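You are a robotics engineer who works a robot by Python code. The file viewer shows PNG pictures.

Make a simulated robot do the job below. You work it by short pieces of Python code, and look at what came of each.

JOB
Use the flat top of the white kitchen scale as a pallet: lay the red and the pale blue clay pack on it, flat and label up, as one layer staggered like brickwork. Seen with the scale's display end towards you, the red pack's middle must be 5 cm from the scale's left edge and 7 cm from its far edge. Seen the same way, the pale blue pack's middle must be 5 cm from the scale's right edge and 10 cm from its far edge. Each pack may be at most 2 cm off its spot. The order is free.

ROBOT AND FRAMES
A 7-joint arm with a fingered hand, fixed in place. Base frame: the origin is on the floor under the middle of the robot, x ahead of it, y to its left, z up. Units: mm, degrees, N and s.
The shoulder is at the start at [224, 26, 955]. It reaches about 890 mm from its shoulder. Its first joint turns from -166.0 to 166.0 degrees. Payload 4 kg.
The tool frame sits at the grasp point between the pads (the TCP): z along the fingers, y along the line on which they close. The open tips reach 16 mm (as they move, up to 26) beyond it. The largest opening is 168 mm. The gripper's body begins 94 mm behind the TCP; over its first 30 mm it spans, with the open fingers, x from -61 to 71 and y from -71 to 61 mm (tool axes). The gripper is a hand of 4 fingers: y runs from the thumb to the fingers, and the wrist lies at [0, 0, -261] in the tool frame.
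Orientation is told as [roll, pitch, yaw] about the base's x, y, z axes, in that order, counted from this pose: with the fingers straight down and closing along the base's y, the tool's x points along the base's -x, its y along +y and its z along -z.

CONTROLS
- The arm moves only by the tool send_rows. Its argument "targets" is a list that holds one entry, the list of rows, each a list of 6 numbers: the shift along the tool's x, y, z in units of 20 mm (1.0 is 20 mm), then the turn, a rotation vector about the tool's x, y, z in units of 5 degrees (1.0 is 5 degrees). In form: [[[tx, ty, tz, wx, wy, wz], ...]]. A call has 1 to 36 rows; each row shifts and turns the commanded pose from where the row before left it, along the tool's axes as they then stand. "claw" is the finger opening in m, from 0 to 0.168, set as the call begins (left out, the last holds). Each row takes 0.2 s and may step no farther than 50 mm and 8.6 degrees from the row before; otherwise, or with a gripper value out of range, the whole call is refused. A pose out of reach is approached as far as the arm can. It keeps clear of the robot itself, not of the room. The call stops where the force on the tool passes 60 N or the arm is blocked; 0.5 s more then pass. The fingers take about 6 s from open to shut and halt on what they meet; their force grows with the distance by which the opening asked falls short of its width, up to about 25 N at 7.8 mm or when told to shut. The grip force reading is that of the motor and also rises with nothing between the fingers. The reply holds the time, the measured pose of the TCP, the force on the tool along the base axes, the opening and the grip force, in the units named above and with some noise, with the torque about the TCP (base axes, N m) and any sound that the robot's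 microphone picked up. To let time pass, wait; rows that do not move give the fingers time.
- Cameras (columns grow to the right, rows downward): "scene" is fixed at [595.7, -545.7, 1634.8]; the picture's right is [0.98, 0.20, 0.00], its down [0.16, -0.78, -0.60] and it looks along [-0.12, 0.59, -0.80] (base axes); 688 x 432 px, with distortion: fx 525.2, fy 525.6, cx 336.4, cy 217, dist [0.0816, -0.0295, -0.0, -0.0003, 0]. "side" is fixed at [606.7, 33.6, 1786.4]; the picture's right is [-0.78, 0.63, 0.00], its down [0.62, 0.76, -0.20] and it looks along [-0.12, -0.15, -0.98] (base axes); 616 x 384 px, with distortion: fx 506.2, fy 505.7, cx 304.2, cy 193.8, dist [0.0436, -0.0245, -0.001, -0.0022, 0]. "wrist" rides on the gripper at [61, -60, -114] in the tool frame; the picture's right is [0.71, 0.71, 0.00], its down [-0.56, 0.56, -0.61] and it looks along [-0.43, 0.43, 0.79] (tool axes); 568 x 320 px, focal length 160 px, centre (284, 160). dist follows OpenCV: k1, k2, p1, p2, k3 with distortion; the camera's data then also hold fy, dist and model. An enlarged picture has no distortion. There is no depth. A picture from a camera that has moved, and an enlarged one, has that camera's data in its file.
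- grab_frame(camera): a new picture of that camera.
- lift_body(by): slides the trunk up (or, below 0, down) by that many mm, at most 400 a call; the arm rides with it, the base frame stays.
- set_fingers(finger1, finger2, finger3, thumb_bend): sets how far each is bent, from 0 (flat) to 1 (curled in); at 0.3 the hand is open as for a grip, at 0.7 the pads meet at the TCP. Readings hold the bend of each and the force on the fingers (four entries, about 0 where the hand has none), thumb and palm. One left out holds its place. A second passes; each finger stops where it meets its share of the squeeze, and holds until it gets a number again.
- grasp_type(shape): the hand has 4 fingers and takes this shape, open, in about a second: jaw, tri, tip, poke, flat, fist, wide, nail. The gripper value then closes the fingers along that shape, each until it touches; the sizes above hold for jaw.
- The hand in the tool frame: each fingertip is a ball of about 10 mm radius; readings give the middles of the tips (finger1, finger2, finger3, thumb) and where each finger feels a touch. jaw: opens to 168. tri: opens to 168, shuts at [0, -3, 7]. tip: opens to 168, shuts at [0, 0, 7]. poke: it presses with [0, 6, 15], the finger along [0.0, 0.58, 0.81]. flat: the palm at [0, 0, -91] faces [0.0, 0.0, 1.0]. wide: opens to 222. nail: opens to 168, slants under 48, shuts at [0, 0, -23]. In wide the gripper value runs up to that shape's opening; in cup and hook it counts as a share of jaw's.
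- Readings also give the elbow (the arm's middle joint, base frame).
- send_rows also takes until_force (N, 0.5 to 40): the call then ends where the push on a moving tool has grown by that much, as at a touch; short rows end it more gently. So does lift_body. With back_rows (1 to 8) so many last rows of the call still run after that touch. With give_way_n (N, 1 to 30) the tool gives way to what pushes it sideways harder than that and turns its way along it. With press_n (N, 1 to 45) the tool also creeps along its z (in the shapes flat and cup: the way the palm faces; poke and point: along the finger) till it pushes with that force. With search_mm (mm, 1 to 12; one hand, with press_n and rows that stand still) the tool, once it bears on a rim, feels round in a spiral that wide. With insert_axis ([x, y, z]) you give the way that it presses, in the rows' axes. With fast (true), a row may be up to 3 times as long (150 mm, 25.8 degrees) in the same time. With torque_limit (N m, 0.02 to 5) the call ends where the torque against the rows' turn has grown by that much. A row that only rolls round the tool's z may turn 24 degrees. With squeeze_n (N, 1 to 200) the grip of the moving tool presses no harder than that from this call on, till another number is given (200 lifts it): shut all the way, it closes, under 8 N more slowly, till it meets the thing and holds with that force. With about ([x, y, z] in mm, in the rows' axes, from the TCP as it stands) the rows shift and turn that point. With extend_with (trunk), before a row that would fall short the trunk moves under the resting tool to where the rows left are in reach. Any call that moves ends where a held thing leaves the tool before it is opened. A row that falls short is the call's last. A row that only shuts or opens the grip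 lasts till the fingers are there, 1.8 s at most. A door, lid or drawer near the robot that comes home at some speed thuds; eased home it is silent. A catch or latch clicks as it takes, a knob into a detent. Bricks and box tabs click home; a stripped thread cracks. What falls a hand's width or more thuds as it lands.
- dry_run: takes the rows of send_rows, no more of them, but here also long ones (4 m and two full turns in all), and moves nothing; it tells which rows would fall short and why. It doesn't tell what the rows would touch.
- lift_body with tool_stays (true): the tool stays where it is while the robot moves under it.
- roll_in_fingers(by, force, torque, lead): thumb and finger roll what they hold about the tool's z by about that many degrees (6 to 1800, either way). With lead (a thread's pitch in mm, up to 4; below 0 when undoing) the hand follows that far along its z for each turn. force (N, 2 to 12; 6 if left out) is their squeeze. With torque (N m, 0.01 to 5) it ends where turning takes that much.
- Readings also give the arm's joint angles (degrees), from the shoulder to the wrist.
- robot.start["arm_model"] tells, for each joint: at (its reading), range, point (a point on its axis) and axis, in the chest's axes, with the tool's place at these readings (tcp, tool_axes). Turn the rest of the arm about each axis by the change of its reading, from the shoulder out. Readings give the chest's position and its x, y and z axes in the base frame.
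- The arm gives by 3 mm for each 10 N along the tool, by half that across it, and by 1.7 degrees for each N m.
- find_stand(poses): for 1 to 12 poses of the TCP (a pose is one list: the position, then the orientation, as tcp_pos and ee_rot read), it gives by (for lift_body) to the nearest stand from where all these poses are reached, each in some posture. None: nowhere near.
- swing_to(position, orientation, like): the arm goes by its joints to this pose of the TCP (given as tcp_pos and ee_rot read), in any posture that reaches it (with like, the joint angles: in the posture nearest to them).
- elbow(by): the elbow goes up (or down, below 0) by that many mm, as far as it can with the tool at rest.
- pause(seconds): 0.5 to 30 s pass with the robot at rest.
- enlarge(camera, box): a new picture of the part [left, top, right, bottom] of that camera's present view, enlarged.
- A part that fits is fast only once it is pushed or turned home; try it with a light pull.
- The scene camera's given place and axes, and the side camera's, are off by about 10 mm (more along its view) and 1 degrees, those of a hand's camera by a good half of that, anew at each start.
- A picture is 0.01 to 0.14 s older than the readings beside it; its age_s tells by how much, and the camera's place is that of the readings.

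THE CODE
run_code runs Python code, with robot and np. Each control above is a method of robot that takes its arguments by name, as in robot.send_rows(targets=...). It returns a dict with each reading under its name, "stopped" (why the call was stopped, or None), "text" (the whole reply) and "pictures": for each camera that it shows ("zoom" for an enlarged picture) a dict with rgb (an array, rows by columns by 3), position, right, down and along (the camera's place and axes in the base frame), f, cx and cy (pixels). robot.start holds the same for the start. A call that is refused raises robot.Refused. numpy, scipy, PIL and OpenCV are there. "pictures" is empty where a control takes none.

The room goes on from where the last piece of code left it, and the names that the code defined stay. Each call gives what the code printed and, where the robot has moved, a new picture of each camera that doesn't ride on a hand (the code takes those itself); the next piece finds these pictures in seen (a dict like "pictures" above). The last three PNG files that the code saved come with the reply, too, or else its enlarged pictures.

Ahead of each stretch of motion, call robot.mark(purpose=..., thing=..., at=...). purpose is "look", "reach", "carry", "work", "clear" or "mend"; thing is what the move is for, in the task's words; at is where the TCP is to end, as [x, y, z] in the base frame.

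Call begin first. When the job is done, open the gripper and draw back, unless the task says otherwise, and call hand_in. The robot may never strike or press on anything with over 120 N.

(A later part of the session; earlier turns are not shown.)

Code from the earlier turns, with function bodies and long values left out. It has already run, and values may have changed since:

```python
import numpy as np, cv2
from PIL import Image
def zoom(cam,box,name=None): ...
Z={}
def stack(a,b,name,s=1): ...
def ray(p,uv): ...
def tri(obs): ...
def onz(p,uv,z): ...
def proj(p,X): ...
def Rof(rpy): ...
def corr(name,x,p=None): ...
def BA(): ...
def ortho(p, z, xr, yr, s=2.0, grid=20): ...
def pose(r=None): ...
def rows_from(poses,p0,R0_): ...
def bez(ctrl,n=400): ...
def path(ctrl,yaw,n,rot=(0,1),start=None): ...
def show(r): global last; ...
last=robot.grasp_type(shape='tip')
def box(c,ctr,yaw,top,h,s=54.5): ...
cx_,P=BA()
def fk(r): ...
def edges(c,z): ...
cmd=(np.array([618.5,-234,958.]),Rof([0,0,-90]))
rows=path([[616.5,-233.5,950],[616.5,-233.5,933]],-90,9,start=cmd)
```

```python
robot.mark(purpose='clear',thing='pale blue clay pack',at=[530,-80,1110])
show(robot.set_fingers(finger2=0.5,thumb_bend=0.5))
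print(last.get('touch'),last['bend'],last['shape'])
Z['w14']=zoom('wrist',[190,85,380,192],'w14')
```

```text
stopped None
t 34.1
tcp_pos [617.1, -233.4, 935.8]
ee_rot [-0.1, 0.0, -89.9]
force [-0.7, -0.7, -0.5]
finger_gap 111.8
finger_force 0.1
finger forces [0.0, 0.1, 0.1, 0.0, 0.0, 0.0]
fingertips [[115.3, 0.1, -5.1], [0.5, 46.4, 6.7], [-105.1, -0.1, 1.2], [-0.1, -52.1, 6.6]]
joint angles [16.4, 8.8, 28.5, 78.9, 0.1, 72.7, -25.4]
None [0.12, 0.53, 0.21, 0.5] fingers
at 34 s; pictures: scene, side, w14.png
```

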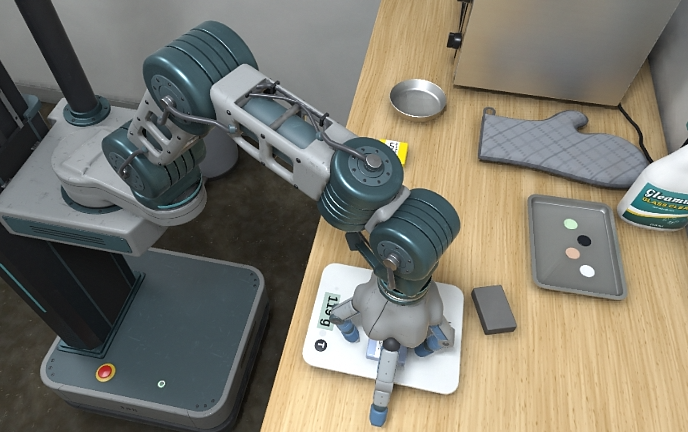

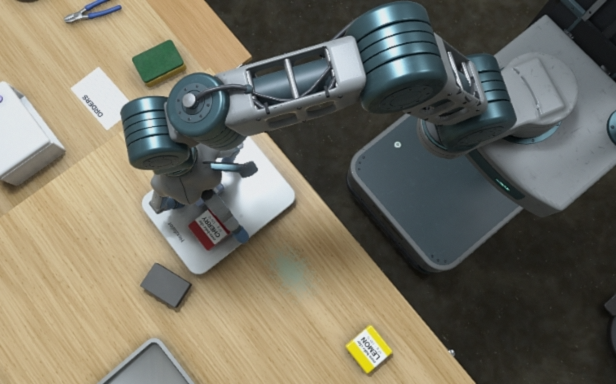

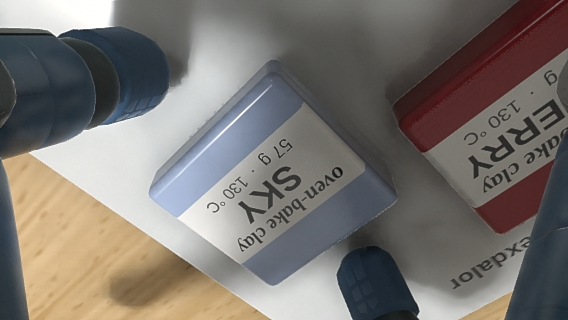

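```python
cmd=(np.array([616.5,-233.5,935.3]),Rof([0,0,-90]))
r1=path([[616.5,-233.5,980]],-90,3,start=cmd)
r2=path([[616.5,-233.5,1040],[490,-10,1090]],-90,15,start=(np.array([616.5,-233.5,980]),cmd[1]))
d=robot.dry_run(targets=[r1+r2])['text']; print(d)
assert 'every row is in reach' in d
last=robot.send_rows(targets=[r1])
assert last['stopped'] is None
show(robot.send_rows(targets=[r2],claw=0.168))
Z['sc_end']=zoom('scene',[290,230,530,400],'sc_end')
Z['si_end']=zoom('side',[130,110,340,290])
for n,f in (('sc_end','a'),('si_end','b')):
    c=corr(n,cx_); print(edges(c,915))
    Image.fromarray(ortho(c,930,(470,760),(-310,0))).save(f+'.png')
```

```text
len 45 max step 21.52222222222224 0.0
len 290 max step 29.001648002090942 0.0
every row is in reach
fingertips at the last pose, as now bent (base frame): [[491.0, 104.0, 1095.0], [537.0, -11.0, 1083.0], [491.0, -116.0, 1089.0], [439.0, -11.0, 1083.0]]
stopped None
t 38.7
tcp_pos [490.4, -10.8, 1091.2]
ee_rot [0.0, 0.0, -89.9]
force [-0.5, 1.0, 0.7]
finger_gap 167.0
finger_force 0.0
finger forces [0.1, 0.1, 0.1, 0.1, 0.0, 0.0]
fingertips [[123.8, -0.6, -13.4], [0.3, 92.4, 6.8], [-123.9, 0.3, -12.1], [-0.3, -92.3, 7.0]]
joint angles [-2.1, 5.9, -11.8, 98.4, -0.3, 93.5, -3.6]
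[[ 499.9 -114.8]
 [ 719.5 -115.3]
 [ 719.1 -285.1]
 [ 499.5 -284.6]]
[[ 500.5 -115. ]
 [ 719.3 -116.2]
 [ 718.4 -284.8]
 [ 499.6 -283.6]]
at 39 s; pictures: scene, side, sc_end.png, a.png, b.png
```

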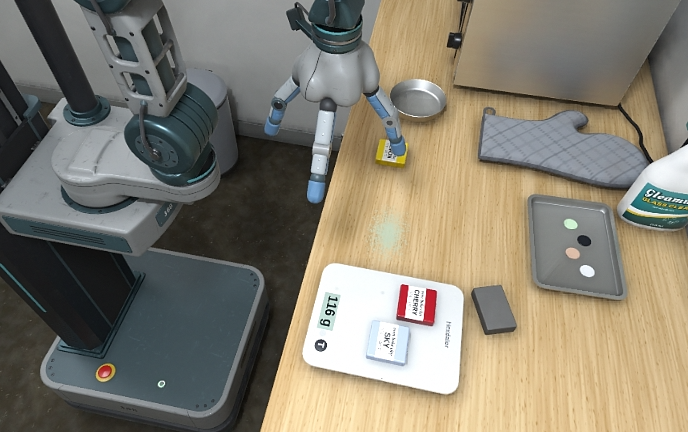

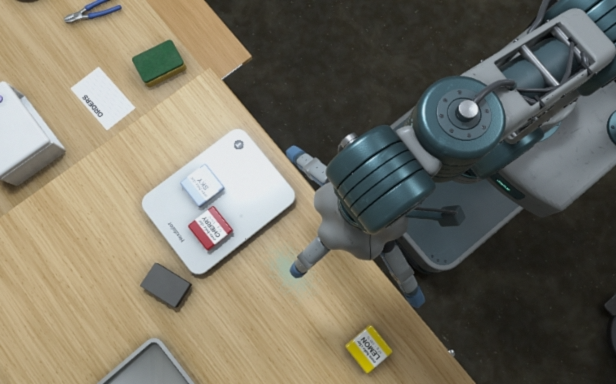

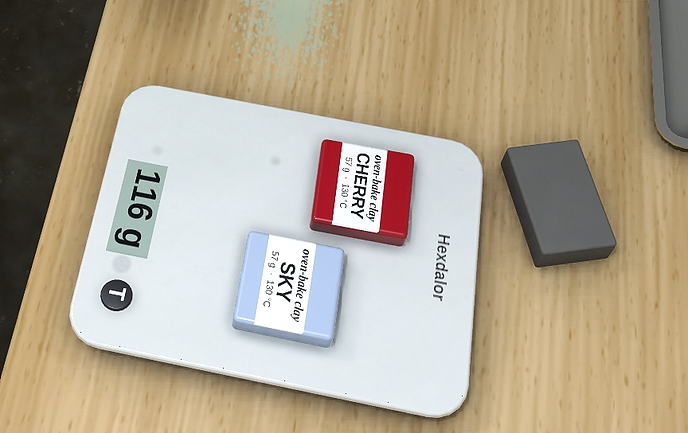

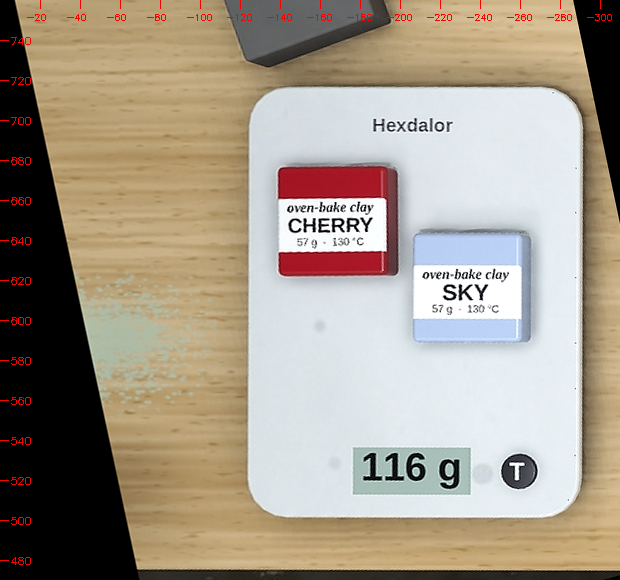

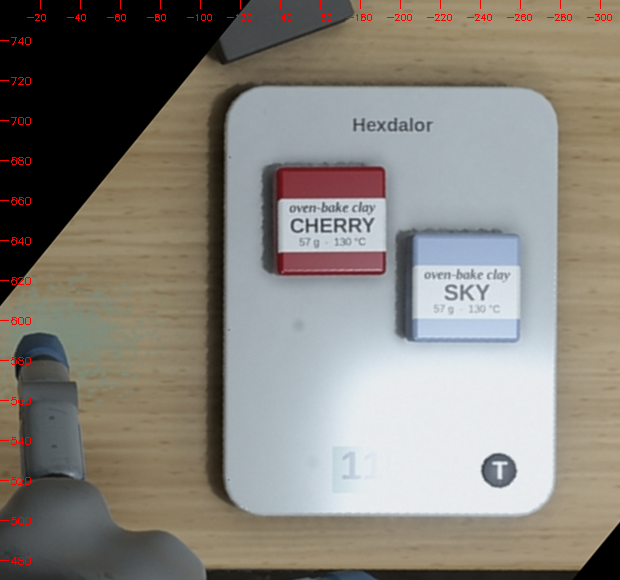

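Request:
hand_in()

```text
Handed in.
```

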